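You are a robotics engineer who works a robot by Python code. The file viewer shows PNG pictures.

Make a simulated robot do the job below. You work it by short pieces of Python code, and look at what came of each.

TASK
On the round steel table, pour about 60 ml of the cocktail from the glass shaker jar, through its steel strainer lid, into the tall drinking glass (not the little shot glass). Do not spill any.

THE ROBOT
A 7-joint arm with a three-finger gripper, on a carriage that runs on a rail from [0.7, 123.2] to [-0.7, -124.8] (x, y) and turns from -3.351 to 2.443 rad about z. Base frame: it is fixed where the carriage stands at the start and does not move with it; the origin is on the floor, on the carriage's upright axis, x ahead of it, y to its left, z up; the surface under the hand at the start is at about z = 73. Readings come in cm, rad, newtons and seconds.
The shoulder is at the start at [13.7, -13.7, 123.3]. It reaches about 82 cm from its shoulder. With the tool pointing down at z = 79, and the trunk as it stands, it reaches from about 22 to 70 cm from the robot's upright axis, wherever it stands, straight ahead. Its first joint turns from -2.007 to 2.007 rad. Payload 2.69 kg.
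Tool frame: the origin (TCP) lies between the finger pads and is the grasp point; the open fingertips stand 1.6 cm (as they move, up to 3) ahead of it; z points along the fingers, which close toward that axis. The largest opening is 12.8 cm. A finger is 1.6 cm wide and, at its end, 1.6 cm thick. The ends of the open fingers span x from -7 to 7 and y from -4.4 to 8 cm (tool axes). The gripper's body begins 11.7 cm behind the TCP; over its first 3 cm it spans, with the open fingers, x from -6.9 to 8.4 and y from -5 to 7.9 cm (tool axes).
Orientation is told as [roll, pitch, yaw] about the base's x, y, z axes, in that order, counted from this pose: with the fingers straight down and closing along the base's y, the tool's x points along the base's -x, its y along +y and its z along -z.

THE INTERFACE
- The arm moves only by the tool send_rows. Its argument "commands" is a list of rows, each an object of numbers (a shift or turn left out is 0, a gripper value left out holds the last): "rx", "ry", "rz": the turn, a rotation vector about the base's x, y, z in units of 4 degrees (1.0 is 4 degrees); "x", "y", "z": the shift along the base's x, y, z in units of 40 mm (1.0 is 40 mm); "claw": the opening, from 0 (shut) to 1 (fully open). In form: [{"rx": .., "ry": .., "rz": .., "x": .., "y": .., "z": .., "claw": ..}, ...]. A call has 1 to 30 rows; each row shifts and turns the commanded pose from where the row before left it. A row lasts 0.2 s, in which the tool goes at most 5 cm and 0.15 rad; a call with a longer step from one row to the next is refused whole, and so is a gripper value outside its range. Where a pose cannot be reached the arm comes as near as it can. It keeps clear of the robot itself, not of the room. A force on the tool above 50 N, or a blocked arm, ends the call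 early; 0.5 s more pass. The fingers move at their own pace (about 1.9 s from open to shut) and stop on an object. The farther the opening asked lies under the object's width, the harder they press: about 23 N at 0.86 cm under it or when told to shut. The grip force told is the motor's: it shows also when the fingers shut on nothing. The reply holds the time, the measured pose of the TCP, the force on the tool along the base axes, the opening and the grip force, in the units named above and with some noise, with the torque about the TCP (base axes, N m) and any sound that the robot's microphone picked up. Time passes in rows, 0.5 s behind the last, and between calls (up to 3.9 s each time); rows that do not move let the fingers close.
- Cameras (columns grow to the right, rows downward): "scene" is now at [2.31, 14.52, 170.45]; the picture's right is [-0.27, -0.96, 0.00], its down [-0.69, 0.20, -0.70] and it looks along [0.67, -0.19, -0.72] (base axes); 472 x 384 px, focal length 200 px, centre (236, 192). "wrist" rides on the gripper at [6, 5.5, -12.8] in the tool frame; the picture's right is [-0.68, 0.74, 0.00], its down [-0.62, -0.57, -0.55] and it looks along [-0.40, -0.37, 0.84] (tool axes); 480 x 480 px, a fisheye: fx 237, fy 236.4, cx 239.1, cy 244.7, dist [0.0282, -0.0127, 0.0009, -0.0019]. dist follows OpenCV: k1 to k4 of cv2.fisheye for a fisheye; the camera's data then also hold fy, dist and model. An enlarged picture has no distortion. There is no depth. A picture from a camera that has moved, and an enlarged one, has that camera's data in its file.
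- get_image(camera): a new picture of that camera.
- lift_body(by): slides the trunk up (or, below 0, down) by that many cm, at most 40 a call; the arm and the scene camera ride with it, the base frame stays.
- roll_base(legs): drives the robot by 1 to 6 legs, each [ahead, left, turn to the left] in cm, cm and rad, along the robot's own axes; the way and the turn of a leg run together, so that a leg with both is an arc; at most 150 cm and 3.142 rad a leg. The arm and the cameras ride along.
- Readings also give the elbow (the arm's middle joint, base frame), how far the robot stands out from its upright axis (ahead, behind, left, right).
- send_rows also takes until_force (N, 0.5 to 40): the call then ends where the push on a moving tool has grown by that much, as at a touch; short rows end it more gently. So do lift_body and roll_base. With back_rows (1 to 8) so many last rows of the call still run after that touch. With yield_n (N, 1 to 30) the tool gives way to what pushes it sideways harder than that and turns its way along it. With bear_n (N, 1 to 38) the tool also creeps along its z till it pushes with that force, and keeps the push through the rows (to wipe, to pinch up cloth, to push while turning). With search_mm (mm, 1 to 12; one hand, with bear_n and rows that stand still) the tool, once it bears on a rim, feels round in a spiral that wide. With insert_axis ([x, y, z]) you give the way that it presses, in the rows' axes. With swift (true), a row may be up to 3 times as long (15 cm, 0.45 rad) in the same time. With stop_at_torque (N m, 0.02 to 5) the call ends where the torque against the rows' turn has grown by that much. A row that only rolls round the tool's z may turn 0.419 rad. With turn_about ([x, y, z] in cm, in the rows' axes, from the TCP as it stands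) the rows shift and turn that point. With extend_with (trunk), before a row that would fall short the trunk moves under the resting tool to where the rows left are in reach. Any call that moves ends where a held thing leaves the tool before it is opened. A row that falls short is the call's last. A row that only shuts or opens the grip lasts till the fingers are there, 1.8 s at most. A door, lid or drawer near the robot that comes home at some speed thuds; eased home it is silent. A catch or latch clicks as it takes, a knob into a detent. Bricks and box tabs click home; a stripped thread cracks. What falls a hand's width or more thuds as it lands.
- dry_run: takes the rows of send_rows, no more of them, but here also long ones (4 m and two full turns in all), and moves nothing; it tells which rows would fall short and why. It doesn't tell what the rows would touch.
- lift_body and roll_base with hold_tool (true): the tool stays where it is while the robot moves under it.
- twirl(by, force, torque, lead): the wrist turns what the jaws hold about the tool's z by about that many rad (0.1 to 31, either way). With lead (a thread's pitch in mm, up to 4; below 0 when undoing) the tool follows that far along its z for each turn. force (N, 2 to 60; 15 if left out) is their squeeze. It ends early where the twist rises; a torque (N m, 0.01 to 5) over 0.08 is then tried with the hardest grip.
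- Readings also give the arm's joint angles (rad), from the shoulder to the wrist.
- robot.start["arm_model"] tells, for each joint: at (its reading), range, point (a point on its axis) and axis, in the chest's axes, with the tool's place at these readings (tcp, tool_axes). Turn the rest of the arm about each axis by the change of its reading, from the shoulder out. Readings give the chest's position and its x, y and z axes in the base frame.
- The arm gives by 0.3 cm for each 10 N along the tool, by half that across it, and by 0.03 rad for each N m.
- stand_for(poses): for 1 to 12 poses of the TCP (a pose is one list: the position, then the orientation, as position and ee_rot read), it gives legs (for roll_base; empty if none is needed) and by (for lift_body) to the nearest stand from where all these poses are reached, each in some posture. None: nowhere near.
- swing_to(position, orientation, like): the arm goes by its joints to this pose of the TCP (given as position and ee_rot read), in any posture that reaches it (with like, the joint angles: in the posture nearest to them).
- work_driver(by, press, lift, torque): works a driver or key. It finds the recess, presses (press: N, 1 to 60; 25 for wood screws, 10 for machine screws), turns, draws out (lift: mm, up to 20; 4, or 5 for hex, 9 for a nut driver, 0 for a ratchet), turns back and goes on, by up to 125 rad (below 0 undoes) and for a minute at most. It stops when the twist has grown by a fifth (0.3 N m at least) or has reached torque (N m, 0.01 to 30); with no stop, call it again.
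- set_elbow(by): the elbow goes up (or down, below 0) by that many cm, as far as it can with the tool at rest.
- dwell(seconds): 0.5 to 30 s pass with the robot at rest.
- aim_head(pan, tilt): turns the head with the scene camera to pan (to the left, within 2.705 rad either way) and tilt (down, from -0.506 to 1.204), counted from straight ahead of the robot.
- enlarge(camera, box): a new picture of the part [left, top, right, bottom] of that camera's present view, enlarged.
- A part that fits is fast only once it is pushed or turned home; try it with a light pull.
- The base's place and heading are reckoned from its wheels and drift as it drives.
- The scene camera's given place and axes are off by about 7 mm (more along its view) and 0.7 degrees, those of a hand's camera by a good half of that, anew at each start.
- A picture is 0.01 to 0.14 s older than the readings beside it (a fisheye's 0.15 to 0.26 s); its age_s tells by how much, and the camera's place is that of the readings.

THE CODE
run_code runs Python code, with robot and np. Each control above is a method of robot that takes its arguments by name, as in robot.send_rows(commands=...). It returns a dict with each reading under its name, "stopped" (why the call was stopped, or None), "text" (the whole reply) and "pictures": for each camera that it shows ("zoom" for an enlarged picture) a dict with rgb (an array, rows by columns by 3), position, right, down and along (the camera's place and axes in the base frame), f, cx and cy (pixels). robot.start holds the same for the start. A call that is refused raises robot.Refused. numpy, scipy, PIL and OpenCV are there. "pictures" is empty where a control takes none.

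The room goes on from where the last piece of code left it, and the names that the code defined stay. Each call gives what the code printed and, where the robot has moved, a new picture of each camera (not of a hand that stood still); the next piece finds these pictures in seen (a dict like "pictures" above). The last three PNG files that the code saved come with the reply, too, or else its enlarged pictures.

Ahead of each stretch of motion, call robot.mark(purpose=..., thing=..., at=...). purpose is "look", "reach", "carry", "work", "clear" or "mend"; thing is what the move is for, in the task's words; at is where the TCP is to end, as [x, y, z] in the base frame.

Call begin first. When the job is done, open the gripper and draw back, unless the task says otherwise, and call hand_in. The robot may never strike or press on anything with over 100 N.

Request:
begin()

```text
The code runs in /workdir/runs/start0.
time_s: 0.0
position: [32.7, -37.39, 120.11]
ee_rot: [0.001, 0.0, -0.001]
wrist_force: [-0.8, 0.5, 0.0]
moment: [0.0, -0.01, 0.02]
finger_gap: 12.79
finger_force: 0.1
joint angles: [1.056, -0.157, 0.136, 1.805, -0.407, 1.422, -1.306]
elbow: [18.16, -19.55, 153.36]
trunk travel left (down, up): [-87.0, 12.0]
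robot x, y, heading: [-0.04, 0.11, 0.0]
stands out: [40.6, 21.9, 144.3, 145.8]
chest position: [0.03, 0.03, 125.37]
chest axes: [[1.0, 0.0, 0.0], [0.0, 1.0, 0.0], [0.0, 0.0, 1.0]]
head pan, tilt: [-0.276, 0.799]
at 0 s; pictures: scene, wrist
```

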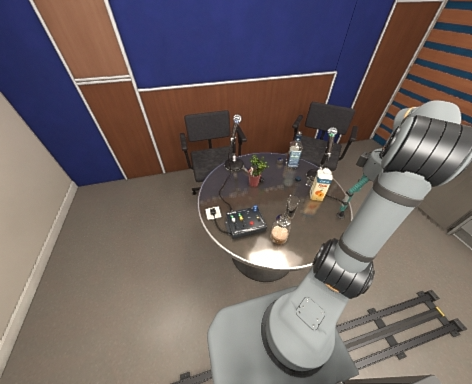

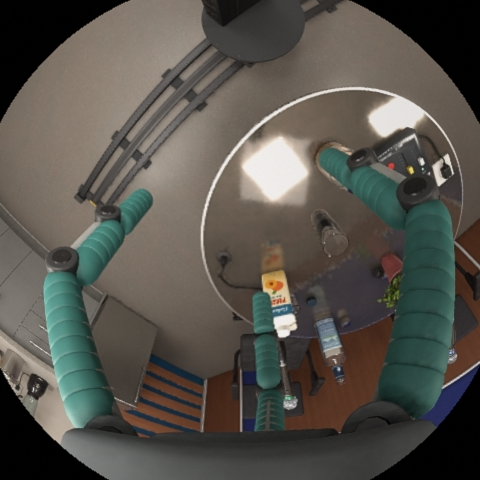

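```python
print(robot.start.keys())
for k,v in robot.start.items():
    if k not in('pictures','text'): print(k,v)
for c,p in robot.start['pictures'].items():
    print(c,{k:v for k,v in p.items() if k!='rgb'})
r=robot.enlarge(camera='scene',box=[190,120,370,280])
print(r['text'])
r1=robot.enlarge(camera='scene',box=[255,180,325,250])
r2=robot.enlarge(camera='wrist',box=[290,120,380,270])
```

```text
dict_keys(['stopped', 'text', 'time_s', 'position', 'ee_rot', 'wrist_force', 'moment', 'finger_gap', 'finger_force', 'joint angles', 'elbow', 'trunk travel left (down, up)', 'robot x, y, heading', 'stands out', 'chest position', 'chest axes', 'head pan, tilt', 'pictures', 'arm_model'])
stopped None
time_s 0.0
position [32.7, -37.39, 120.11]
ee_rot [0.001, 0.0, -0.001]
wrist_force [-0.8, 0.5, 0.0]
moment [0.0, -0.01, 0.02]
finger_gap 12.79
finger_force 0.1
joint angles [1.056, -0.157, 0.136, 1.805, -0.407, 1.422, -1.306]
elbow [18.16, -19.55, 153.36]
trunk travel left (down, up) [-87.0, 12.0]
robot x, y, heading [-0.04, 0.11, 0.0]
stands out [40.6, 21.9, 144.3, 145.8]
chest position [0.03, 0.03, 125.37]
chest axes [[1.0, 0.0, 0.0], [0.0, 1.0, 0.0], [0.0, 0.0, 1.0]]
head pan, tilt [-0.276, 0.799]
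arm_model {'at': [1.05627, -0.15691, 0.13579, 1.80484, -0.40649, 1.42175, -1.30586], 'range': [[-1.95477, 1.95477], [-2.35619, 2.35619], [-0.31416, 2.70526], [0.03491, 2.56563], [-2.86234, 2.86234], [-2.86234, 2.86234], [-3.00197, 3.00197]], 'point': [[6.0, 0.0, -10.0], [13.73, -13.67, -2.0], [13.73, -13.67, 0.0], [18.31, -19.44, 27.98], [23.43, -25.87, 28.56], [32.62, -37.45, 22.83], [32.62, -37.45, 15.83]], 'axis': [[0.0, 0.0, -1.0], [0.0, 0.0, -1.0], [0.7829, 0.6221, 0.0], [0.7829, 0.6221, 0.0], [0.58, -0.73, -0.3614], [0.8358, 0.2265, -0.5001], [0.0001, 0.0, -1.0]], 'slides': [False, False, False, False, False, False, False], 'tcp': [32.62, -37.45, -5.17], 'tool_axes': [[-1.0, 0.0002, -0.0001], [0.0002, 1.0, 0.0], [0.0001, 0.0, -1.0]]}
scene {'position': array([  2.31,  14.52, 170.45]), 'right': array([-0.2725, -0.9621,  0.    ]), 'down': array([-0.6899,  0.1954, -0.697 ]), 'along': array([ 0.6706, -0.19  , -0.7171]), 'f': 199.6, 'cx': 236.0, 'cy': 192.0, 'age_s': 0.022}
wrist {'position': array([ 26.69, -32.03, 132.77]), 'right': array([ 6.764e-01,  7.365e-01, -2.000e-04]), 'down': array([ 0.6162, -0.5656,  0.5482]), 'along': array([ 0.4037, -0.3709, -0.8363]), 'f': 237.0, 'cx': 239.1, 'cy': 244.7, 'fy': 236.4, 'dist': array([ 0.0282, -0.0127,  0.0009, -0.0019]), 'model': 'fisheye', 'age_s': 0.228}
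2.40 times; it has an f, cx and cy of its own
at 0 s; pictures: 002_zoom.png, 003_zoom.png, 004_zoom.png
```

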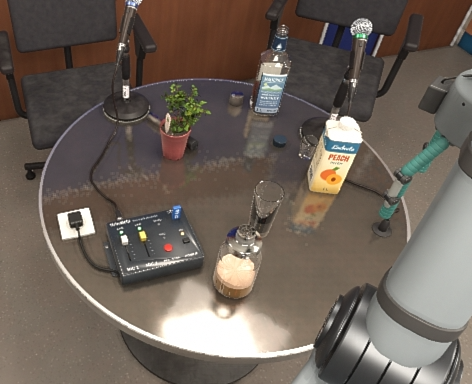

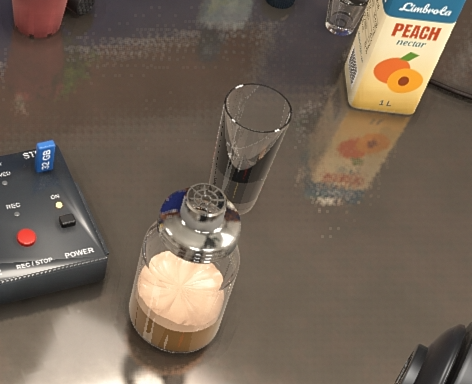

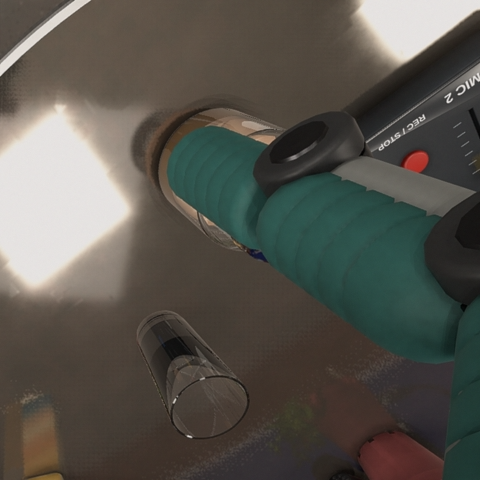

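```python
from PIL import Image
import cv2
def save(p,name,s=2):
    Image.fromarray(p['rgb']).resize((p['rgb'].shape[1]*s,p['rgb'].shape[0]*s),Image.LANCZOS).save(name)
def info(p): return {k:(np.round(v,4).tolist() if isinstance(v,np.ndarray) else v) for k,v in p.items() if k!='rgb'}
zj=robot.enlarge(camera='scene',box=[258,208,302,250])['pictures']['zoom']
zg=robot.enlarge(camera='scene',box=[270,186,314,226])['pictures']['zoom']
zw=robot.enlarge(camera='wrist',box=[295,195,365,265])['pictures']['zoom']
for n,p in(('zj',zj),('zg',zg),('zw',zw)):
    print(n,p['rgb'].shape,info(p)); save(p,n+'.png')
```

```text
zj (384, 472, 3) {'position': [2.31, 14.52, 170.45], 'right': [-0.2725, -0.9621, 0.0], 'down': [-0.6899, 0.1954, -0.697], 'along': [0.6706, -0.19, -0.7171], 'f': 1824.8, 'cx': -166.3, 'cy': -146.3, 'age_s': 0.022}
zg (384, 472, 3) {'position': [2.31, 14.52, 170.45], 'right': [-0.2725, -0.9621, 0.0], 'down': [-0.6899, 0.1954, -0.697], 'along': [0.6706, -0.19, -0.7171], 'f': 1916.1, 'cx': -301.6, 'cy': 57.6, 'age_s': 0.022}
zw (480, 480, 3) {'position': [26.69, -32.03, 132.77], 'right': [0.6764, 0.7365, -0.0002], 'down': [0.6162, -0.5656, 0.5482], 'along': [0.4037, -0.3709, -0.8363], 'f': 1365.8, 'cx': -328.6, 'cy': 335.6, 'age_s': 0.228}
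at 0 s; pictures: zj.png, zg.png, zw.png
```

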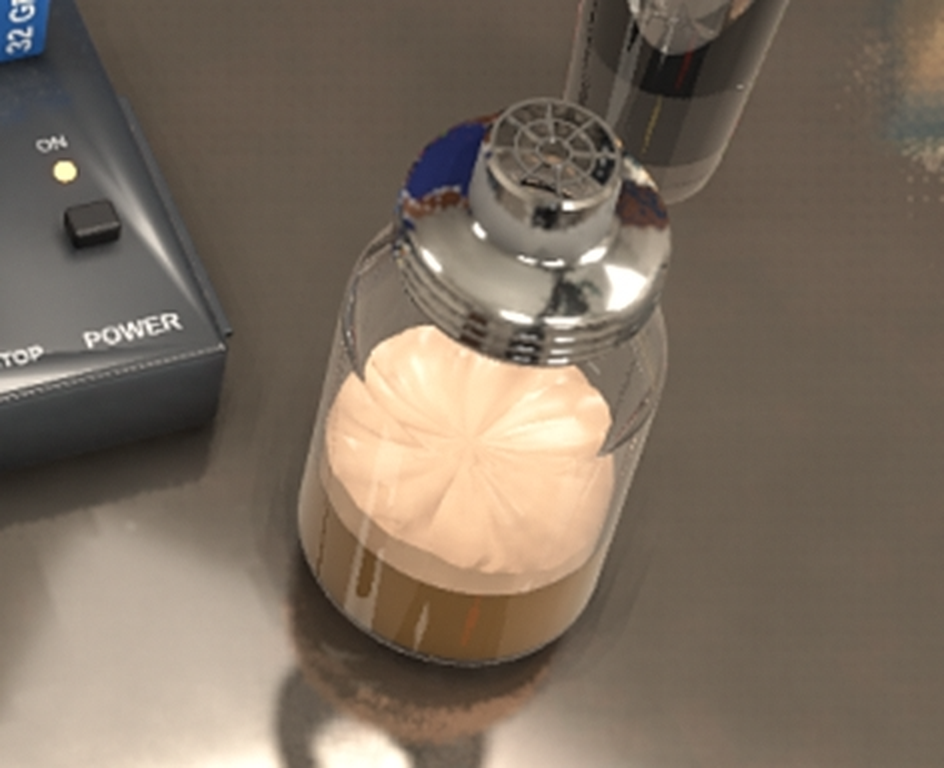

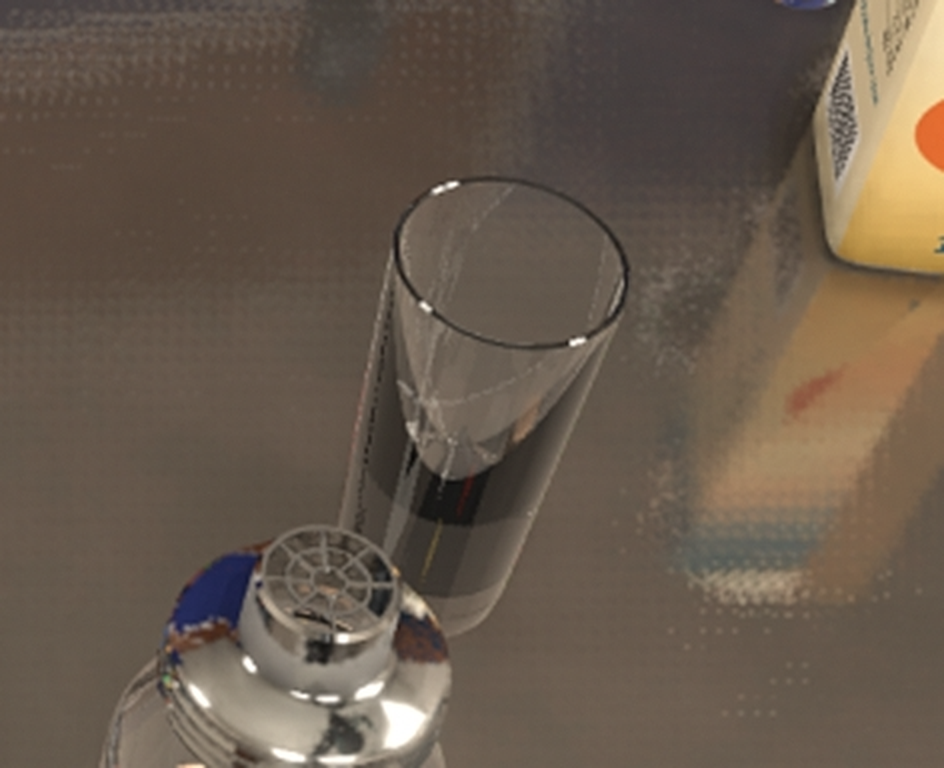

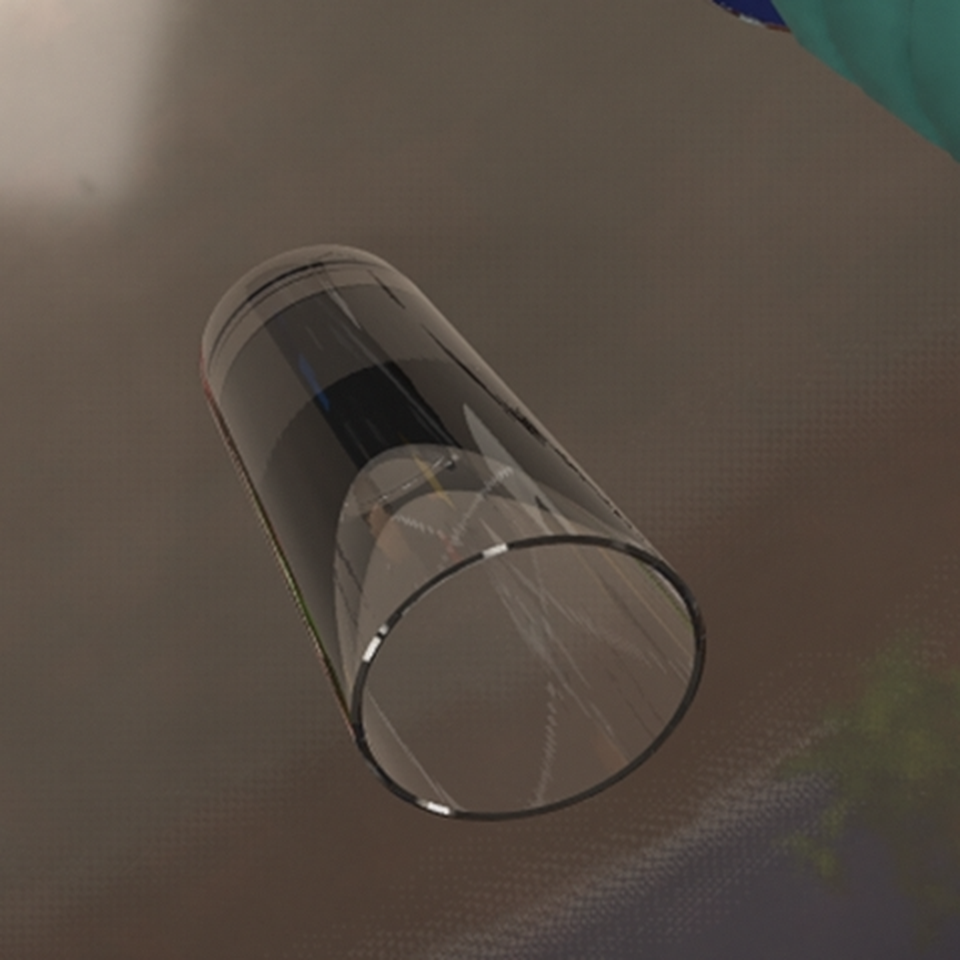

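```python
from scipy.optimize import least_squares
from scipy.spatial.transform import Rotation as Rot
def ray(p,u,v):
    if p.get('model')=='fisheye':
        K=np.array([[p['f'],0,p['cx']],[0,p['fy'],p['cy']],[0,0,1.]])
        x,y=cv2.fisheye.undistortPoints(np.array([[[u,v]]],float),K,np.array(p['dist'],float))[0,0]
    else: x,y=(u-p['cx'])/p['f'],(v-p['cy'])/p['f']
    d=x*np.array(p['right'])+y*np.array(p['down'])+np.array(p['along'])
    return np.array(p['position'],float),d/np.linalg.norm(d)
def onz(p,u,v,z):
    o,d=ray(p,u,v); return o+d*(z-o[2])/d[2]
def proj(p,X):
    X=np.atleast_2d(X)-p['position']
    c=np.stack([X@p['right'],X@p['down'],X@p['along']],1)
    if p.get('model')=='fisheye':
        r=np.hypot(c[:,0],c[:,1]); th=np.arctan2(r,c[:,2]); k=p['dist']
        td=th*(1+k[0]*th**2+k[1]*th**4+k[2]*th**6+k[3]*th**8)
        return np.stack([p['f']*td*c[:,0]/r+p['cx'],p['fy']*td*c[:,1]/r+p['cy']],1)
    return np.stack([p['f']*c[:,0]/c[:,2]+p['cx'],p['f']*c[:,1]/c[:,2]+p['cy']],1)
def tri(obs):
    A=np.zeros((3,3));b=np.zeros(3)
    rs=[ray(*o) for o in obs]
    for o,d in rs:
        M=np.eye(3)-np.outer(d,d);A+=M;b+=M@o
    X=np.linalg.solve(A,b)
    return X,[np.linalg.norm(np.cross(X-o,d)) for o,d in rs]
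def circfit(p,pts,z,s=2):
    P=np.array([onz(p,u/s,v/s,z)[:2] for u,v in pts])
    A=np.c_[2*P,np.ones(len(P))];x=np.linalg.lstsq(A,(P**2).sum(1),rcond=None)[0]
    r=np.sqrt(x[2]+x[0]**2+x[1]**2)
    return np.round([x[0],x[1],r,np.std(np.linalg.norm(P-x[:2],axis=1))],2)
g1=[(395,245),(627,272),(490,178),(535,348),(445,188),(425,307),(577,342),(590,213)]
g2=[(355,715),(703,640),(570,539),(490,818),(495,550),(372,648),(435,808),(640,762),(660,567)]
for z in (84,86,87,88,89,90,92):
    print(z,circfit(zg,g1,z),circfit(zw,g2,z))
gb=[(202,352),(215,305),(260,262),(325,243),(370,255)]
for z in (72,73,74,75): print(z,circfit(zw,gb,z))
jb=[(300,520),(320,585),(380,640),(460,664),(540,645),(590,590)]
for z in (72,73,74,75): print(z,circfit(zj,jb,z))
jt=[(487,143),(553,98),(620,155),(560,198),(510,183),(600,118)]
for z in (86,88,90,92): print(z,circfit(zj,jt,z))
# table rim
sc=robot.start['pictures']['scene'];wr=robot.start['pictures']['wrist']
t1=[(198,203),(205,233),(236,259),(277,268),(310,264),(213,170),(245,154),(352,222)]
t2=[(203,230),(222,160),(280,106),(360,88),(420,105),(463,190),(225,296)]
for z in (71,72,73,74,75): print(z,circfit(sc,t1,z,1),circfit(wr,t2,z,1))
```

```text
84 [ 6.797e+01 -3.922e+01  3.450e+00  3.000e-02] [ 6.759e+01 -3.518e+01  3.590e+00  3.000e-02]
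86 [ 6.645e+01 -3.797e+01  3.370e+00  3.000e-02] [ 6.592e+01 -3.505e+01  3.450e+00  3.000e-02]
87 [ 6.569e+01 -3.735e+01  3.330e+00  3.000e-02] [ 6.508e+01 -3.499e+01  3.370e+00  3.000e-02]
88 [ 6.493e+01 -3.673e+01  3.290e+00  3.000e-02] [ 6.424e+01 -3.492e+01  3.300e+00  3.000e-02]
89 [ 6.417e+01 -3.611e+01  3.250e+00  3.000e-02] [ 6.340e+01 -3.486e+01  3.220e+00  3.000e-02]
90 [ 6.341e+01 -3.549e+01  3.210e+00  3.000e-02] [ 6.256e+01 -3.479e+01  3.150e+00  2.000e-02]
92 [ 6.190e+01 -3.424e+01  3.130e+00  3.000e-02] [ 6.088e+01 -3.467e+01  3.000e+00  2.000e-02]
72 [ 6.477e+01 -3.488e+01  2.480e+00  1.000e-02]
73 [ 6.414e+01 -3.483e+01  2.440e+00  1.000e-02]
74 [ 6.351e+01 -3.479e+01  2.400e+00  1.000e-02]
75 [ 6.289e+01 -3.474e+01  2.350e+00  1.000e-02]
72 [ 5.369e+01 -2.502e+01  4.510e+00  2.000e-02]
73 [ 5.317e+01 -2.462e+01  4.470e+00  2.000e-02]
74 [ 5.265e+01 -2.422e+01  4.420e+00  2.000e-02]
75 [ 5.213e+01 -2.382e+01  4.370e+00  2.000e-02]
86 [ 5.726e+01 -2.763e+01  1.870e+00  4.000e-02]
88 [ 5.596e+01 -2.663e+01  1.830e+00  4.000e-02]
90 [ 5.466e+01 -2.563e+01  1.780e+00  4.000e-02]
92 [ 5.336e+01 -2.463e+01  1.740e+00  4.000e-02]
71 [ 85.4  -34.32  50.8    0.66] [ 83.19 -30.61  50.36   0.55]
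72 [ 84.56 -33.83  50.29   0.66] [ 82.28 -30.63  49.54   0.54]
73 [ 83.73 -33.34  49.78   0.65] [ 81.36 -30.66  48.73   0.53]
74 [ 82.89 -32.85  49.27   0.64] [ 80.45 -30.68  47.91   0.53]
75 [ 82.06 -32.36  48.76   0.64] [ 79.53 -30.7   47.1    0.52]
at 0 s; pictures: none, as the robot has not moved
```

```python
np.set_printoptions(suppress=True,precision=3,linewidth=150)
save(wr,'w0.png',2)
za=robot.enlarge(camera='scene',box=[320,140,400,230])['pictures']['zoom']; save(za,'za.png')
zb=robot.enlarge(camera='scene',box=[270,150,330,200])['pictures']['zoom']; save(zb,'zb.png')
```

```text
at 0 s; pictures: w0.png, za.png, zb.png
```

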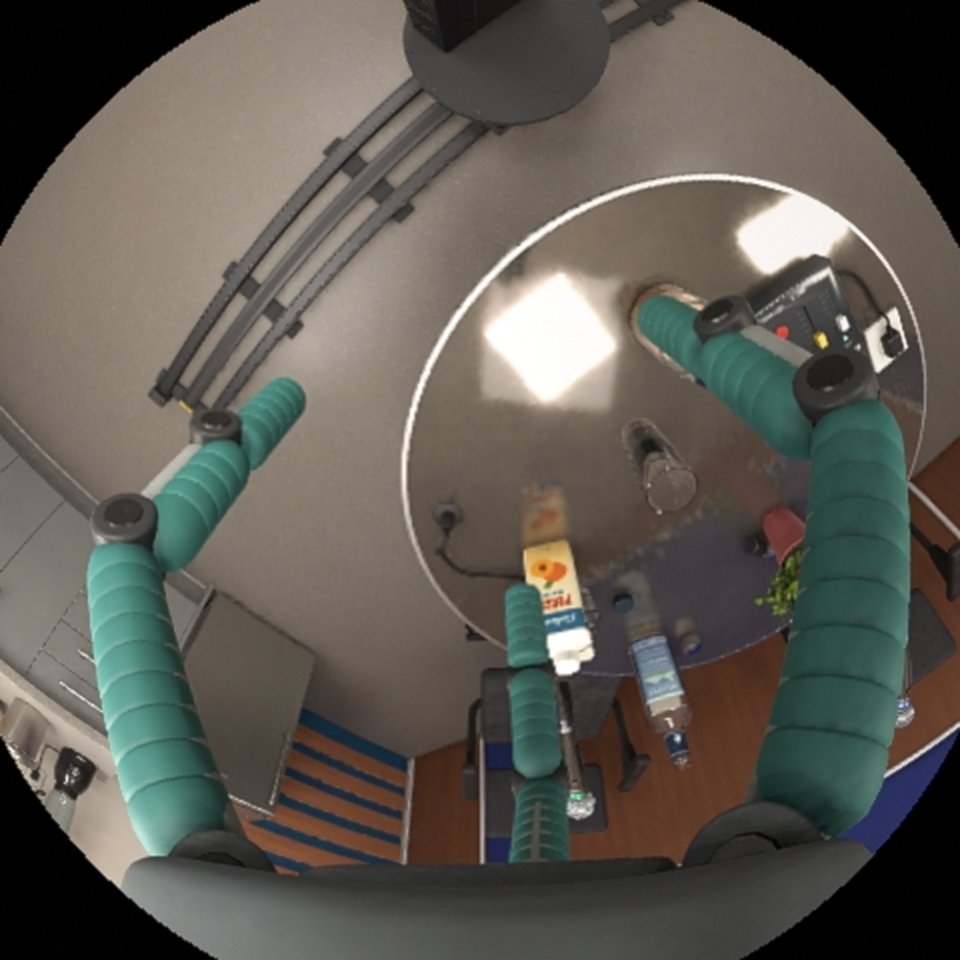

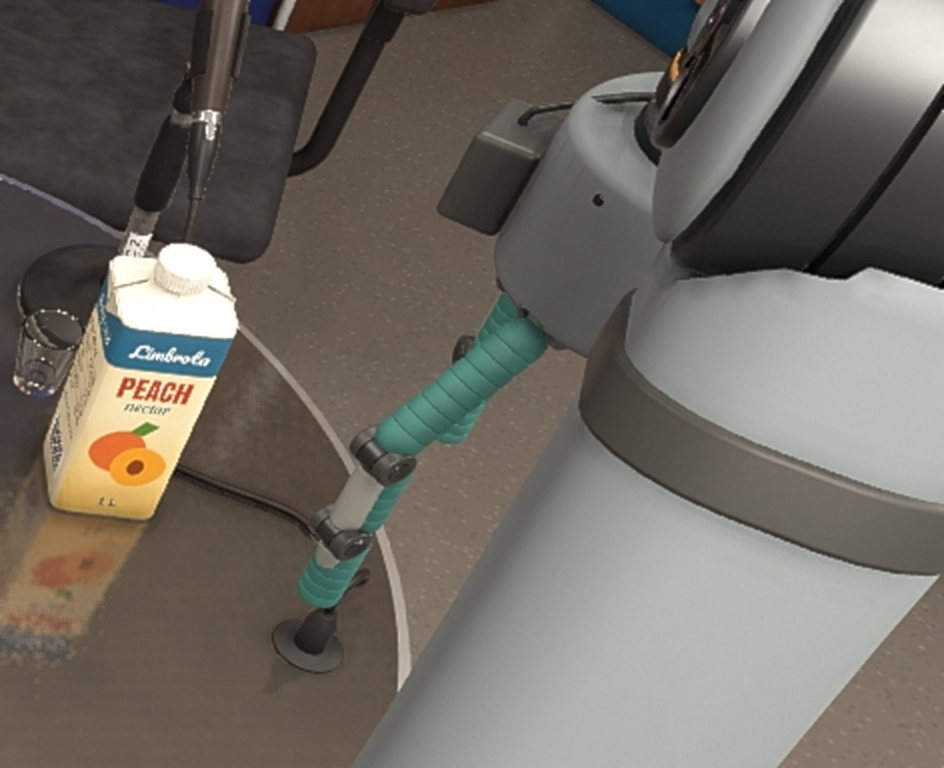

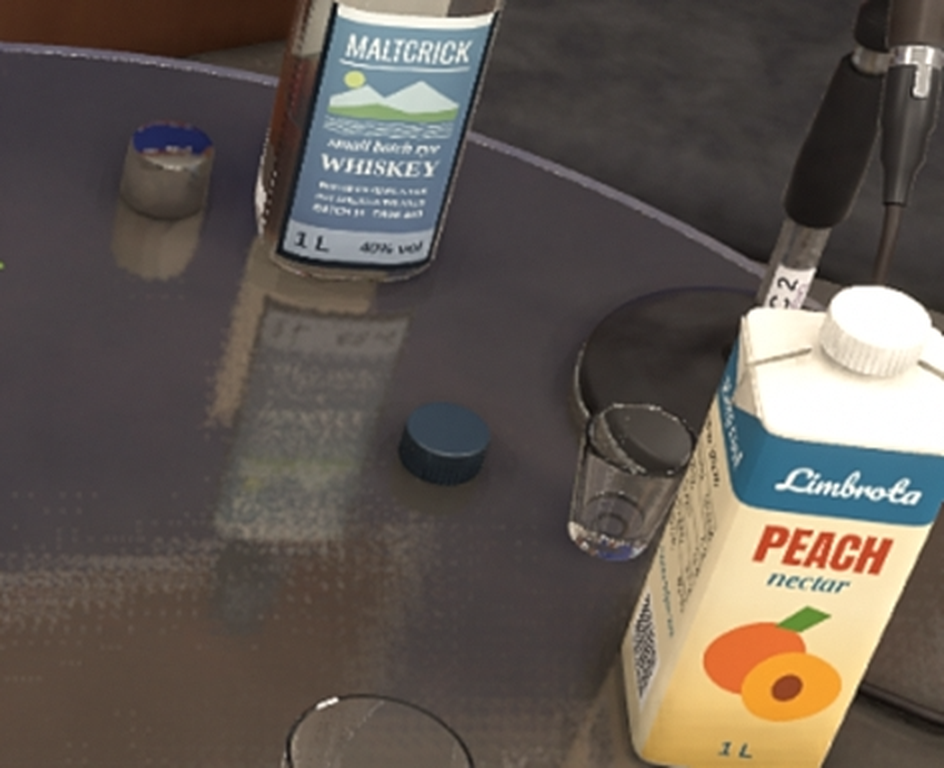

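```python
R0=np.array([[-1,0,0],[0,1,0],[0,0,-1.]])
def Rof(rpy): return Rot.from_euler('xyz',rpy).as_matrix()@R0
def rpyof(R): return Rot.from_matrix(R@R0.T).as_euler('xyz')
st=robot.start
Rt=Rof(st['ee_rot']);pt=np.array(st['position'])
def fing(ang,pts):
    e=np.array([np.cos(ang),np.sin(ang),0]);n=np.array([-np.sin(ang),np.cos(ang),0])
    for u,v in pts:
        o,d=ray(wr,u/2,v/2);o=Rt.T@(o-pt);d=Rt.T@d
        X=o-d*(o@n)/(d@n)
        print('  px',u,v,'r %.2f z %.2f'%(X@e,X[2]))
print('+y finger');fing(np.pi/2,[(661,319),(690,345),(735,370),(790,420),(855,440),(858,560),(825,780),(640,315),(685,365),(790,450),(810,470),(757,780),(905,450),(885,780)])
print('+x finger');fing(-np.pi/6,[(284,398),(255,435),(222,462),(175,540),(125,570),(135,680),(180,820),(305,400),(258,468),(180,570),(165,580),(225,800)])
print('jar silhouettes')
# jar axis from scene: fit radius at heights
ax=np.array([53.2,-24.6])
def rad_of(p,u,v,ax,s=2):
    o,d=ray(p,u/s,v/s)
    t=((ax-o[:2])@d[:2])/(d[:2]@d[:2]);X=o+t*d
    return np.round([np.cross(d[:2]/np.linalg.norm(d[:2]),X[:2]-ax),X[2]],2)
for uv in [(299,510),(315,410),(335,310),(350,270),(602,560),(640,440),(666,365),(667,330),(398,210),(671,240),(487,143),(622,157),(470,195),(620,200)]:
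    print(uv,rad_of(zj,*uv,ax))
def near_z(p,u,v,ax,r,s=2):
    o,d=ray(p,u/s,v/s);q=o[:2]-ax
    a=d[:2]@d[:2];b=2*q@d[:2];c=q@q-r*r
    t=(-b-np.sqrt(b*b-4*a*c))/(2*a);return (o+t*d)[2]
print('bottom',near_z(zj,440,662,ax,4.4),'liquid',near_z(zj,460,592,ax,4.2),'foam',near_z(zj,462,570,ax,4.2),'lid low',near_z(zj,510,362,ax,3.7),'lid top',near_z(zj,520,318,ax,3.7),'neck base',near_z(zj,535,262,ax,1.9),'top',near_z(zj,545,198,ax,1.75))
```

```text
+y finger
  px 661 319 r 7.56 z 1.55
  px 690 345 r 7.43 z -1.05
  px 735 370 r 7.61 z -3.34
  px 790 420 r 7.52 z -5.81
  px 855 440 r 8.03 z -7.19
  px 858 560 r 6.73 z -9.02
  px 825 780 r 5.02 z -11.38
  px 640 315 r 7.25 z 2.94
  px 685 365 r 6.91 z -1.75
  px 790 450 r 7.09 z -6.44
  px 810 470 r 7.09 z -7.10
  px 757 780 r 4.28 z -10.98
  px 905 450 r 8.47 z -8.02
  px 885 780 r 5.65 z -11.76
+x finger
  px 284 398 r 7.29 z 2.15
  px 255 435 r 7.19 z -0.67
  px 222 462 r 7.46 z -2.43
  px 175 540 r 7.14 z -5.69
  px 125 570 r 7.74 z -6.96
  px 135 680 r 6.26 z -9.20
  px 180 820 r 4.64 z -11.25
  px 305 400 r 6.57 z 2.40
  px 258 468 r 6.42 z -2.26
  px 180 570 r 6.61 z -6.46
  px 165 580 r 6.78 z -6.85
  px 225 800 r 4.07 z -10.69
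jar silhouettes
(299, 510) [ 4.41 72.05]
(315, 410) [ 4.61 77.52]
(335, 310) [ 4.69 82.66]
(350, 270) [ 4.53 84.69]
(602, 560) [-4.57 74.67]
(640, 440) [-4.47 81.07]
(666, 365) [-4.47 84.84]
(667, 330) [-4.2  86.34]
(398, 210) [ 3.62 87.85]
(671, 240) [-3.55 90.1 ]
(487, 143) [ 1.75 91.62]
(622, 157) [-1.71 92.68]
(470, 195) [ 1.84 89.24]
(620, 200) [-1.98 90.94]
bottom 72.82715277208264 liquid 76.47887064373359 foam 77.65171499942294 lid low 87.39086826743245 lid top 89.42351906246826 neck base 89.59490262819723 top 92.19816902417857
at 0 s; pictures: none, as the robot has not moved
```

```python
z0=robot.enlarge(camera='scene',box=[190,120,370,280])['pictures']['zoom']
for n,(u,v,z) in dict(mixNR=(201,272,73),mixNL=(121,286,73),mixFR=(184,208,78),carL=(308,188,73),carR=(340,194,73),carTop=(346,124,94),plant=(174,154,73),micR=(325,135,73),micRtop=(361,27,108),grommet=(382,229,73)).items():
    print(n,onz(z0,u,v,z))
am=st['arm_model']
AT=np.array(am['at']);PT=np.array(am['point']);AX=np.array(am['axis']);AX/=np.linalg.norm(AX,axis=1)[:,None];RG=np.array(am['range'])
def fk(q,chest=np.array([0.03,0.03,125.37])):
    R=np.eye(3);t=np.zeros(3);pts=[]
    for i in range(7):
        pts.append(R@PT[i]+t+chest)
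        Ri=Rot.from_rotvec(AX[i]*(q[i]-AT[i])).as_matrix()
        t=t+R@(PT[i]-Ri@PT[i]);R=R@Ri
    return R@np.array(am['tcp'])+t+chest,R@np.array(am['tool_axes']).T,np.array(pts)
def Rside(yaw,pitch=0,roll=0):
    # tool z level along yaw, tool x up; roll>0 tips the jar to the right
    B=np.array([[0,0,1.],[0,-1,0],[1,0,0]]).T
    return Rot.from_euler('z',yaw,degrees=True).as_matrix()@Rot.from_euler('x',roll,degrees=True).as_matrix()@Rot.from_euler('y',pitch,degrees=True).as_matrix()@B
def ik(p,R,q0,chest=np.array([0.03,0.03,125.37])):
    def f(q):
        a,b,_=fk(q,chest);return np.r_[a-p,20*Rot.from_matrix(b@R.T).as_rotvec(),0.05*(q-q0)]
    s=least_squares(f,np.clip(q0,RG[:,0]+1e-3,RG[:,1]-1e-3),bounds=(RG[:,0],RG[:,1]))
    return s.x,np.linalg.norm(s.fun[:6])
print(fk(AT)[2])
rng=np.random.default_rng(0)
for dz in (0,-20,-40):
  for yaw in (0,-20):
    ch=np.array([0.03,0.03,125.37+dz])
    R=Rside(yaw);p=np.array([52.6,-23.1,82.4])
    sols=[]
    for k in range(8):
        q0=AT if k==0 else rng.uniform(RG[:,0],RG[:,1])
        q,e=ik(p,R,q0,ch)
        if e<0.1: sols.append(q); 
    print(dz,yaw)
    for q in sols[:4]: print('   ',q,fk(q,ch)[2][[1,3,5]].round(0).tolist())
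print(rpyof(Rside(0,5)),rpyof(Rside(-20,5)))
```

```text
mixNR [ 57.464 -18.437  73.   ]
mixNL [58.991  0.713 73.   ]
mixFR [ 73.232 -19.569  78.   ]
carL [ 74.509 -56.736  73.   ]
carR [ 70.168 -63.959  73.   ]
carTop [ 75.464 -61.559  94.   ]
plant [ 97.377 -25.78   73.   ]
micR [ 92.73  -73.244  73.   ]
micRtop [ 94.995 -73.618 108.   ]
grommet [ 56.778 -67.505  73.   ]
[[  6.03   0.03 115.37]
 [ 13.76 -13.64 123.37]
 [ 13.76 -13.64 125.37]
 [ 18.34 -19.41 153.35]
 [ 23.46 -25.84 153.93]
 [ 32.65 -37.42 148.2 ]
 [ 32.65 -37.42 141.2 ]]
0 0
    [ 0.726  0.352  2.224  1.335  1.25   2.201 -1.15 ] [[18.0, -10.0, 123.0], [28.0, -29.0, 105.0], [25.0, -23.0, 82.0]]
    [ 1.955 -1.618  2.209  0.872  0.239 -1.83  -2.545] [[0.0, -15.0, 123.0], [20.0, -21.0, 105.0], [25.0, -23.0, 82.0]]
0 -20
    [-0.148  1.429  2.204  1.279 -0.175 -2.214 -2.634] [[22.0, 2.0, 123.0], [28.0, -18.0, 106.0], [26.0, -14.0, 82.0]]
    [-0.576  1.837  2.187  1.027 -0.264 -1.974 -2.55 ] [[19.0, 9.0, 123.0], [26.0, -12.0, 106.0], [26.0, -14.0, 82.0]]
    [ 1.32  -1.421  2.205  1.282  1.388 -2.405 -2.073] [[10.0, -15.0, 123.0], [31.0, -13.0, 106.0], [26.0, -14.0, 82.0]]
-20 0
    [ 0.677  0.45   1.587  2.337  0.986  2.4   -1.641] [[18.0, -10.0, 103.0], [31.0, -36.0, 101.0], [25.0, -23.0, 82.0]]
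    [ 0.342  1.021  1.516  2.242  1.032  2.086 -1.315] [[21.0, -5.0, 103.0], [27.0, -33.0, 103.0], [25.0, -23.0, 82.0]]
    [ 1.955 -1.617  1.435  1.984  1.94   2.317 -0.946] [[0.0, -15.0, 103.0], [27.0, -24.0, 106.0], [25.0, -23.0, 82.0]]
    [ 0.85   0.094  1.604  2.355  0.882  2.699 -1.86 ] [[16.0, -12.0, 103.0], [33.0, -35.0, 101.0], [25.0, -23.0, 82.0]]
-20 -20
    [-0.994  2.152  1.429  1.852 -0.124 -2.051 -2.553] [[15.0, 13.0, 103.0], [26.0, -13.0, 106.0], [26.0, -14.0, 82.0]]
    [ 1.171  1.905  2.705  2.35   2.066  0.616 -2.454] [[12.0, -14.0, 103.0], [3.0, -15.0, 78.0], [26.0, -14.0, 82.0]]
-40 0
    [ 0.09   1.347  0.659  2.566  1.081  1.927 -0.706] [[22.0, -1.0, 83.0], [24.0, -22.0, 106.0], [25.0, -23.0, 82.0]]
    [-0.295  1.738  0.703  2.301 -0.841 -1.887 -2.402] [[21.0, 5.0, 83.0], [24.0, -16.0, 105.0], [25.0, -23.0, 82.0]]
    [-1.074  2.353  0.873  1.766  1.301  1.72  -0.042] [[14.0, 14.0, 83.0], [20.0, -9.0, 101.0], [25.0, -23.0, 82.0]]
-40 -20
    [-0.492  1.765  0.659  2.566 -0.273 -1.983 -2.555] [[20.0, 7.0, 83.0], [26.0, -12.0, 106.0], [26.0, -14.0, 82.0]]
    [-0.597  1.854  0.666  2.496  1.609  1.929 -0.641] [[19.0, 9.0, 83.0], [25.0, -11.0, 106.0], [26.0, -14.0, 82.0]]
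[0.    1.484 3.142] [0.    1.484 2.793]
at 0 s; pictures: 010_zoom.png
```

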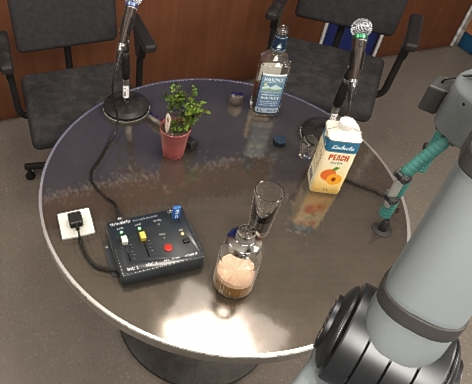

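```python
from scipy.spatial.transform import Slerp
def Rz(a): return Rot.from_euler('z',a,degrees=True).as_matrix()
def Rx(a): return Rot.from_euler('x',a,degrees=True).as_matrix()
def Ry(a): return Rot.from_euler('y',a,degrees=True).as_matrix()
BD=np.array([[0,0,-1.],[0,1,0],[1,0,0]]).T   # tool x down, y left, z ahead
def Rs(yaw,pitch=0,roll=0,tip=0): return Rz(yaw)@Rx(tip)@Ry(pitch)@Rx(roll)@BD
def rows_from(p0,R0_,poses,claw=None):
    rows=[];p,R=np.array(p0,float),R0_
    for i,(q,S) in enumerate(poses):
        d=(np.array(q)-p)/4;w=Rot.from_matrix(S@R.T).as_rotvec(degrees=True)/4
        r=dict(x=float(d[0]),y=float(d[1]),z=float(d[2]),rx=float(w[0]),ry=float(w[1]),rz=float(w[2]))
        if claw is not None: r['claw']=float(claw)
        rows.append(r);p,R=np.array(q,float),S
    return rows
def ease(n):
    t=np.arange(1,n+1)/n;return 0.5*t+0.5*(3*t**2-2*t**3)
def line(p0,Ra,p1,Rb,n,via=None):
    s=ease(n);sl=Slerp([0,1],Rot.from_matrix([Ra,Rb]));p0=np.array(p0,float);p1=np.array(p1,float)
    c=(p0+p1)/2 if via is None else np.array(via,float)
    return [((1-t)**2*p0+2*t*(1-t)*c+t*t*p1,sl(min(t,1)).as_matrix()) for t in s]
print(proj(za,wr['position'])*2)
J=np.array([52.6,-23.1])
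for yaw in (0,-15,-30):
    Rg=Rs(yaw,10,-4.5);pg=np.r_[J,82.4]
    pre=pg-12*Rg[:,2]
    P=line(pt,Rt,pre,Rg,20)+line(pre,Rg,pg,Rg,4)
    d=robot.dry_run(commands=rows_from(pt,Rt,P))
    print(yaw,{k:v for k,v in d.items() if k!='pictures'})
    print(robot.stand_for(poses=[list(pre)+list(rpyof(Rg)),list(pg)+list(rpyof(Rg))])['text'])
```

```text
[[657.982 455.13 ]]
0 {'stopped': None, 'text': 'would fall short: row 13, 14, 15, 16, 17, 18, 19, 20 (row 13: joint 2, 7 at its end (1 is at the shoulder); short by 2.1 cm and 0.07 rad; another posture of the arm reaches the last pose; with extend_with the robot looks for a place from which the rows are in reach)', 'would fall short': 'row 13, 14, 15, 16, 17, 18, 19, 20 (row 13: joint 2, 7 at its end (1 is at the shoulder); short by 2.1 cm and 0.07 rad; another posture of the arm reaches the last pose; with extend_with the robot looks for a place from which the rows are in reach)'}
legs: []
by: 0.0
-15 {'stopped': None, 'text': 'would fall short: row 12, 13, 14, 15, 16, 17, 18, 19, 20 (row 12: joint 2, 7 at its end (1 is at the shoulder); short by 2.5 cm and 0.087 rad; another posture of the arm reaches the last pose; with extend_with the robot looks for a place from which the rows are in reach)', 'would fall short': 'row 12, 13, 14, 15, 16, 17, 18, 19, 20 (row 12: joint 2, 7 at its end (1 is at the shoulder); short by 2.5 cm and 0.087 rad; another posture of the arm reaches the last pose; with extend_with the robot looks for a place from which the rows are in reach)'}
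legs: []
by: 0.0
-30 {'stopped': None, 'text': 'would fall short: row 11, 12, 13, 14, 15, 16, 17, 18, 19, 20 (row 11: joint 2, 7 at its end (1 is at the shoulder); short by 1.9 cm and 0.07 rad; another posture of the arm reaches the last pose; with extend_with the robot looks for a place from which the rows are in reach)', 'would fall short': 'row 11, 12, 13, 14, 15, 16, 17, 18, 19, 20 (row 11: joint 2, 7 at its end (1 is at the shoulder); short by 1.9 cm and 0.07 rad; another posture of the arm reaches the last pose; with extend_with the robot looks for a place from which the rows are in reach)'}
legs: []
by: 0.0
at 0 s; pictures: scene, wrist
```

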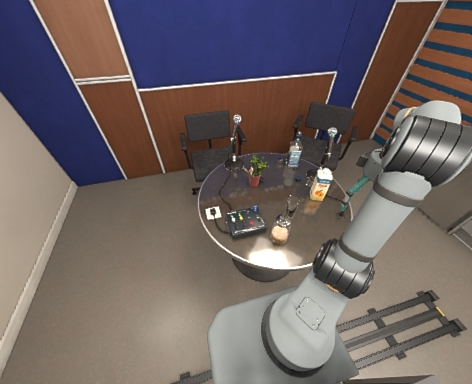

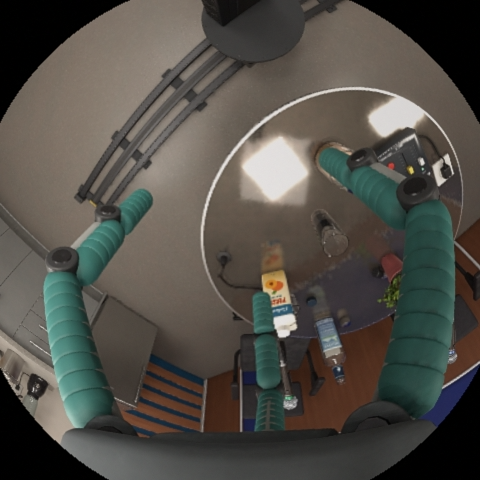

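```python
BU=np.array([[0,0,1.],[0,-1,0],[1,0,0]]).T
def Ru(yaw,pitch=0,roll=0,tip=0): return Rz(yaw)@Rx(tip)@Ry(pitch)@Rx(roll)@BU
G=np.array([64.1,-34.9])
def ikm(p,R,q0,ch):
    mid=RG.mean(1);half=(RG[:,1]-RG[:,0])/2
    def f(q):
        a,b,_=fk(q,ch);return np.r_[10*(a-p),200*Rot.from_matrix(b@R.T).as_rotvec(),0.3*(q-q0),0.6*((q-mid)/half)**3]
    s=least_squares(f,np.clip(q0,RG[:,0]+1e-3,RG[:,1]-1e-3),bounds=(RG[:,0],RG[:,1]))
    return s.x,np.linalg.norm(s.fun[:6])/10
for dz in (0,-15,-30):
  ch=np.array([0.03,0.03,125.37+dz])
  for yaw in (15,0,-15,-30):
    Rg=Ru(yaw,5,4.5);pg=np.r_[J,82.4];pre=pg-11*Rg[:,2]
    q0=np.array([0.7,0.4,2.0,1.5,1.5,2.2,-0.8])
    q1,e1=ikm(pre,Rg,q0,ch);q2,e2=ikm(pg,Rg,q1,ch)
    rt=Rz(yaw)@np.array([0,-1,0.]);pp=np.r_[G,95]+11*rt
    q3,e3=ikm(pp,Rg,q2,ch);q4,e4=ikm(pp,Ru(yaw,5,4.5,-100),q3+np.array([0,0,0,0,0,0,-1.7]),ch)
    print(dz,yaw,np.round([e1,e2,e3,e4],2));print('    ',q1,q2);print('    ',q3,q4)
```

```text
0 15 [0.   0.   1.34 1.11]
     [ 1.031  0.49   2.05   1.416  0.877  1.705 -0.762] [ 0.718  0.481  2.079  1.293  1.122  1.827 -0.725]
     [0.991 0.    1.984 0.271 1.301 1.442 0.541] [ 0.98   0.     2.049  0.271  1.456  1.469 -1.319]
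0 0 [0. 0. 0. 0.]
     [ 0.991  0.668  2.171  1.639  1.02   1.741 -1.128] [ 0.522  0.729  2.117  1.459  1.243  1.986 -0.987]
     [0.66  0.456 1.73  0.996 1.498 1.562 0.003] [ 0.534  0.598  1.829  0.909  1.564  1.661 -1.814]
0 -15 [0. 0. 0. 0.]
     [ 0.952  0.875  2.38   1.714  1.061  1.847 -1.46 ] [ 0.212  1.033  2.15   1.523  1.341  2.223 -1.158]
     [ 0.388  0.782  1.635  1.365  1.712  1.674 -0.315] [ 0.185  0.999  1.754  1.184  1.759  1.744 -2.051]
0 -30 [0. 0. 0. 0.]
     [-0.182  2.121  2.228  1.678  1.096  1.973 -1.322] [-0.444  1.539  2.099  1.409  1.751  2.247 -0.928]
     [-0.047  1.232  1.621  1.446  1.953  1.711 -0.397] [-0.187  1.333  1.736  1.269  2.054  1.769 -2.144]
-15 15 [0. 0. 0. 0.]
     [ 0.916  0.68   1.533  2.108  0.874  1.622 -0.896] [ 0.568  0.72   1.544  2.004  1.058  1.811 -0.896]
     [0.761 0.316 1.402 0.969 1.199 1.608 0.368] [ 0.665  0.43   1.428  1.062  1.311  1.682 -1.547]
-15 0 [0. 0. 0. 0.]
     [ 0.772  1.081  1.686  2.32   0.998  1.547 -1.236] [ 0.271  1.114  1.585  2.117  1.141  1.945 -1.104]
     [0.491 0.679 1.229 1.446 1.432 1.568 0.058] [ 0.345  0.843  1.305  1.423  1.501  1.681 -1.803]
-15 -15 [0. 0. 0. 0.]
     [ 0.947  1.023  2.107  2.458  1.117  1.708 -1.877] [ 0.033  1.287  1.642  2.208  1.185  2.304 -1.391]
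     [ 0.31   0.883  1.132  1.785  1.701  1.615 -0.219] [ 0.102  1.101  1.235  1.681  1.746  1.729 -2.026]
-15 -30 [ 0.    0.   14.82 15.36]
     [ 1.     1.007  2.552  2.362  0.945  2.06  -2.382] [ 0.983  1.882  2.694  2.247  1.631  0.999 -2.146]
     [ 1.113  2.356  2.705  2.429  2.248  0.522 -2.513] [ 1.162  2.356  2.705  2.196  1.197  0.281 -3.002]
-30 15 [0. 0. 0. 0.]
     [ 0.41   1.357  0.948  2.255  0.577  1.754 -0.518] [ 0.059  1.379  0.993  2.139  0.883  1.792 -0.471]
     [0.555 0.582 1.082 0.999 1.082 1.649 0.65 ] [ 0.446  0.711  1.08   1.137  1.225  1.666 -1.26 ]
-30 0 [0. 0. 0. 0.]
     [ 0.009  1.896  0.945  2.388  0.737  1.708 -0.625] [-0.293  1.733  0.985  2.219  1.144  1.801 -0.547]
     [0.23  1.003 0.918 1.364 1.295 1.495 0.493] [ 0.133  1.099  0.952  1.435  1.447  1.543 -1.414]
-30 -15 [0. 0. 0. 0.]
     [-0.479  2.286  0.963  2.528  1.058  1.809 -0.838] [-0.642  1.941  0.982  2.29   1.509  1.882 -0.635]
     [-0.022  1.279  0.795  1.645  1.596  1.347  0.337] [-0.099  1.331  0.844  1.697  1.759  1.443 -1.596]
-30 -30 [0.65 0.   0.   0.  ]
     [-1.188  2.356  0.994  2.566  1.637  2.31  -1.021] [-0.939  1.969  0.982  2.323  1.98   1.99  -0.657]
     [-0.249  1.453  0.7    1.866  1.993  1.239  0.142] [-0.314  1.469  0.767  1.893  2.148  1.393 -1.799]
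at 0 s; pictures: none, as the robot has not moved
```

```python
ch0=np.array([0.03,0.03,125.37])
yaw=-5
Rg=Ru(yaw,5,4.5);lf=Rz(yaw)@np.array([0,1,0.]);fw=Rz(yaw)@np.array([1,0,0.])
pg=np.r_[J,82.4]+1.5*lf
pre=pg-12*fw+np.array([0,0,3.5])
qpre,e=ikm(pre,Rg,np.array([0.7,0.7,2.0,1.6,1.1,1.8,-1.1]),ch0);print(qpre,e)
for t in np.linspace(0,1,11):
    a,b,pts=fk(AT+t*(qpre-AT));print(round(t,1),a,b[:,2],b[:,0],pts[5])
def qpath(qa,qb,n,ch): return [fk(qa+t*(qb-qa),ch)[:2] for t in ease(n)]
P=qpath(AT,qpre,16,ch0)
pp=np.r_[G,95]-11*lf
Pall=P+line(pre,Rg,pg,Rg,3)+line(pg,Rg,pp,Rg,4,via=[48,-45,92])+line(pp,Rg,pp,Ru(yaw,5,4.5,-105),4)
print(robot.dry_run(commands=rows_from(pt,Rt,Pall))['text'])
P2=line(pt,Rt,pre,Rg,16,via=[40,-32,100])
print(Rot.from_matrix(Rg@Rt.T).as_rotvec(degrees=True))
print(robot.dry_run(commands=rows_from(pt,Rt,P2+Pall[16:]))['text'])
```

```text
[ 0.956  0.99   2.186  1.833  1.001  1.54  -1.247] 9.30789810753797e-05
0.0 [ 32.65 -37.42 120.2 ] [ 0.  0. -1.] [-1.  0. -0.] [ 32.65 -37.42 148.2 ]
0.1 [ 32.373 -35.548 114.365] [ 0.001  0.25  -0.968] [-0.984  0.175  0.044] [ 32.337 -42.547 141.476]
0.2 [ 32.293 -33.281 109.468] [ 0.065  0.472 -0.879] [-0.929  0.351  0.119] [ 30.467 -46.49  134.089]
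0.3 [ 32.598 -30.966 105.436] [ 0.186  0.638 -0.747] [-0.831  0.508  0.227] [ 27.396 -48.838 126.353]
0.4 [ 33.312 -28.895 102.086] [ 0.347  0.729 -0.59 ] [-0.693  0.623  0.362] [ 23.593 -49.313 118.598]
0.5 [ 34.335 -27.233  99.181] [ 0.527  0.735 -0.428] [-0.527  0.677  0.514] [ 19.587 -47.806 111.15 ]
0.6 [ 35.512 -25.976  96.485] [ 0.7    0.657 -0.28 ] [-0.349  0.657  0.669] [ 15.919 -44.378 104.324]
0.7 [ 36.717 -24.96   93.819] [ 0.844  0.511 -0.164] [-0.181  0.559  0.809] [ 13.088 -39.265  98.408]
0.8 [ 37.914 -23.912  91.108] [ 0.943  0.319 -0.091] [-0.043  0.39   0.92 ] [ 11.5   -32.846  93.649]
0.9 [ 39.196 -22.527  88.404] [ 0.992  0.11  -0.066] [0.047 0.167 0.985] [ 11.428 -25.615  90.246]
1.0 [ 40.776 -20.56   85.9  ] [ 0.992 -0.087 -0.087] [ 0.08  -0.086  0.993] [ 12.989 -18.129  88.338]
every row is in reach
[-117.149    0.506  127.408]
would fall short: row 11, 12, 13, 14, 15, 16, 17, 18, 19, 20, 21, 22, 23, 24, 25, 26, 27 (row 11: the arm would meet the robot's body; short by 3.1 cm and 0.244 rad; another posture of the arm reaches the last pose; with extend_with the robot looks for a place from which the rows are in reach)
at 0 s; pictures: scene, wrist
```

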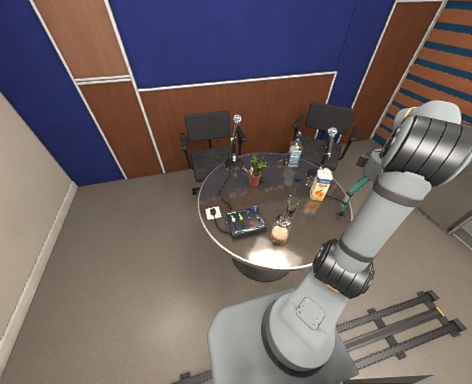

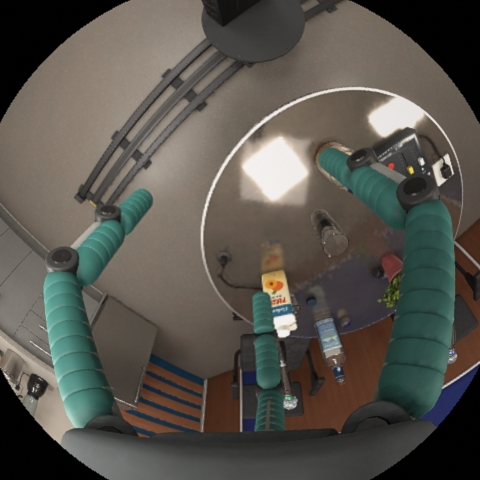

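```python
def ease2(n,a=0.2):
    t=np.arange(1,n+1)/n
    v=1/(1-a)
    return np.where(t<a,v*t*t/(2*a),np.where(t>1-a,1-v*(1-t)**2/(2*a),v*(t-a/2)))
P=[fk(AT+t*(qpre-AT),ch0)[:2] for t in ease2(30,0.12)]
P[-1]=(pre,Rg)
rows=rows_from(pt,Rt,P,1.0)
print(max(np.linalg.norm([r['rx'],r['ry'],r['rz']])*4*np.pi/180 for r in rows))
def show(r): print({k:r[k] for k in ('stopped','time_s','position','ee_rot','wrist_force','moment','finger_gap','finger_force','joint angles','chest position') if k in r})
robot.mark(purpose='reach',thing='glass shaker jar',at=[float(v) for v in pre])
r=robot.send_rows(commands=rows);show(r)
cur=(pre.copy(),Rg.copy())
print(pre,rpyof(Rg))
```

```text
0.127381215788905
{'stopped': None, 'time_s': 6.4, 'position': [40.76, -20.58, 85.97], 'ee_rot': [-0.693, 1.459, 2.358], 'wrist_force': [-0.5, 0.5, 0.0], 'moment': [-0.01, 0.03, 0.01], 'finger_gap': 12.79, 'finger_force': 0.0, 'joint angles': [1.093, 0.546, 2.217, 1.85, 1.061, 1.857, -1.443], 'chest position': [0.05, 0.04, 125.38]}
[ 40.776 -20.56   85.9  ] [-0.731  1.453  2.32 ]
at 6 s; pictures: scene, wrist
```

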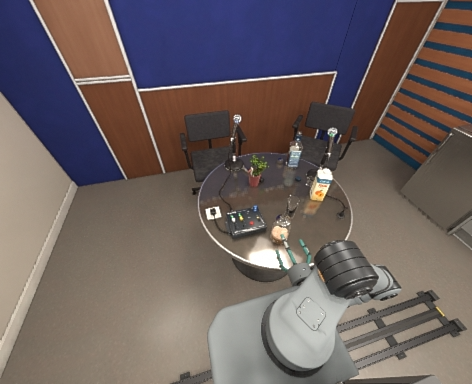

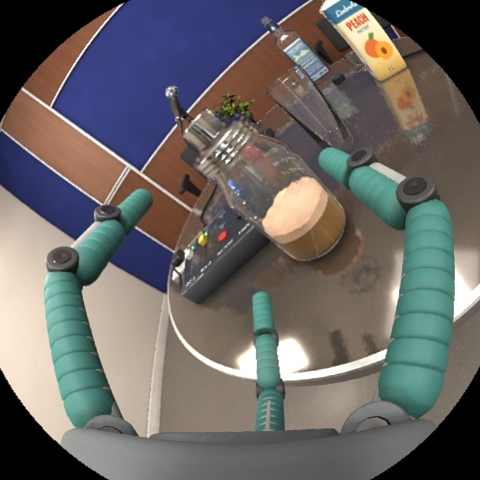

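```python
r1=r
w1=robot.get_image(camera='wrist')['pictures']['wrist'];print(info(w1))
wj=robot.enlarge(camera='wrist',box=[180,100,355,275])['pictures']['zoom'];print(info(wj));save(wj,'wj.png')
wl=robot.enlarge(camera='wrist',box=[178,100,278,200])['pictures']['zoom'];print(info(wl));save(wl,'wl.png')
wg=robot.enlarge(camera='wrist',box=[262,60,362,160])['pictures']['zoom'];print(info(wg));save(wg,'wg.png')
```

```text
{'position': [28.0, -25.48, 92.65], 'right': [-0.1223, -0.6776, -0.7252], 'down': [-0.542, 0.6577, -0.523], 'along': [0.8314, 0.3291, -0.4477], 'f': 237.0, 'cx': 239.1, 'cy': 244.7, 'fy': 236.4, 'dist': [0.0282, -0.0127, 0.0009, -0.0019], 'model': 'fisheye', 'age_s': 0.247}
{'position': [28.0, -25.48, 92.65], 'right': [-0.1223, -0.6776, -0.7252], 'down': [-0.542, 0.6577, -0.523], 'along': [0.8314, 0.3291, -0.4477], 'f': 531.7, 'cx': 154.6, 'cy': 405.8, 'age_s': 0.247}
{'position': [28.0, -25.48, 92.65], 'right': [-0.1223, -0.6776, -0.7252], 'down': [-0.542, 0.6577, -0.523], 'along': [0.8314, 0.3291, -0.4477], 'f': 921.4, 'cx': 291.4, 'cy': 655.9, 'age_s': 0.247}
{'position': [28.0, -25.48, 92.65], 'right': [-0.1223, -0.6776, -0.7252], 'down': [-0.542, 0.6577, -0.523], 'along': [0.8314, 0.3291, -0.4477], 'f': 657.0, 'cx': -34.2, 'cy': 725.7, 'age_s': 0.247}
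at 6 s; pictures: wj.png, wl.png, wg.png
```

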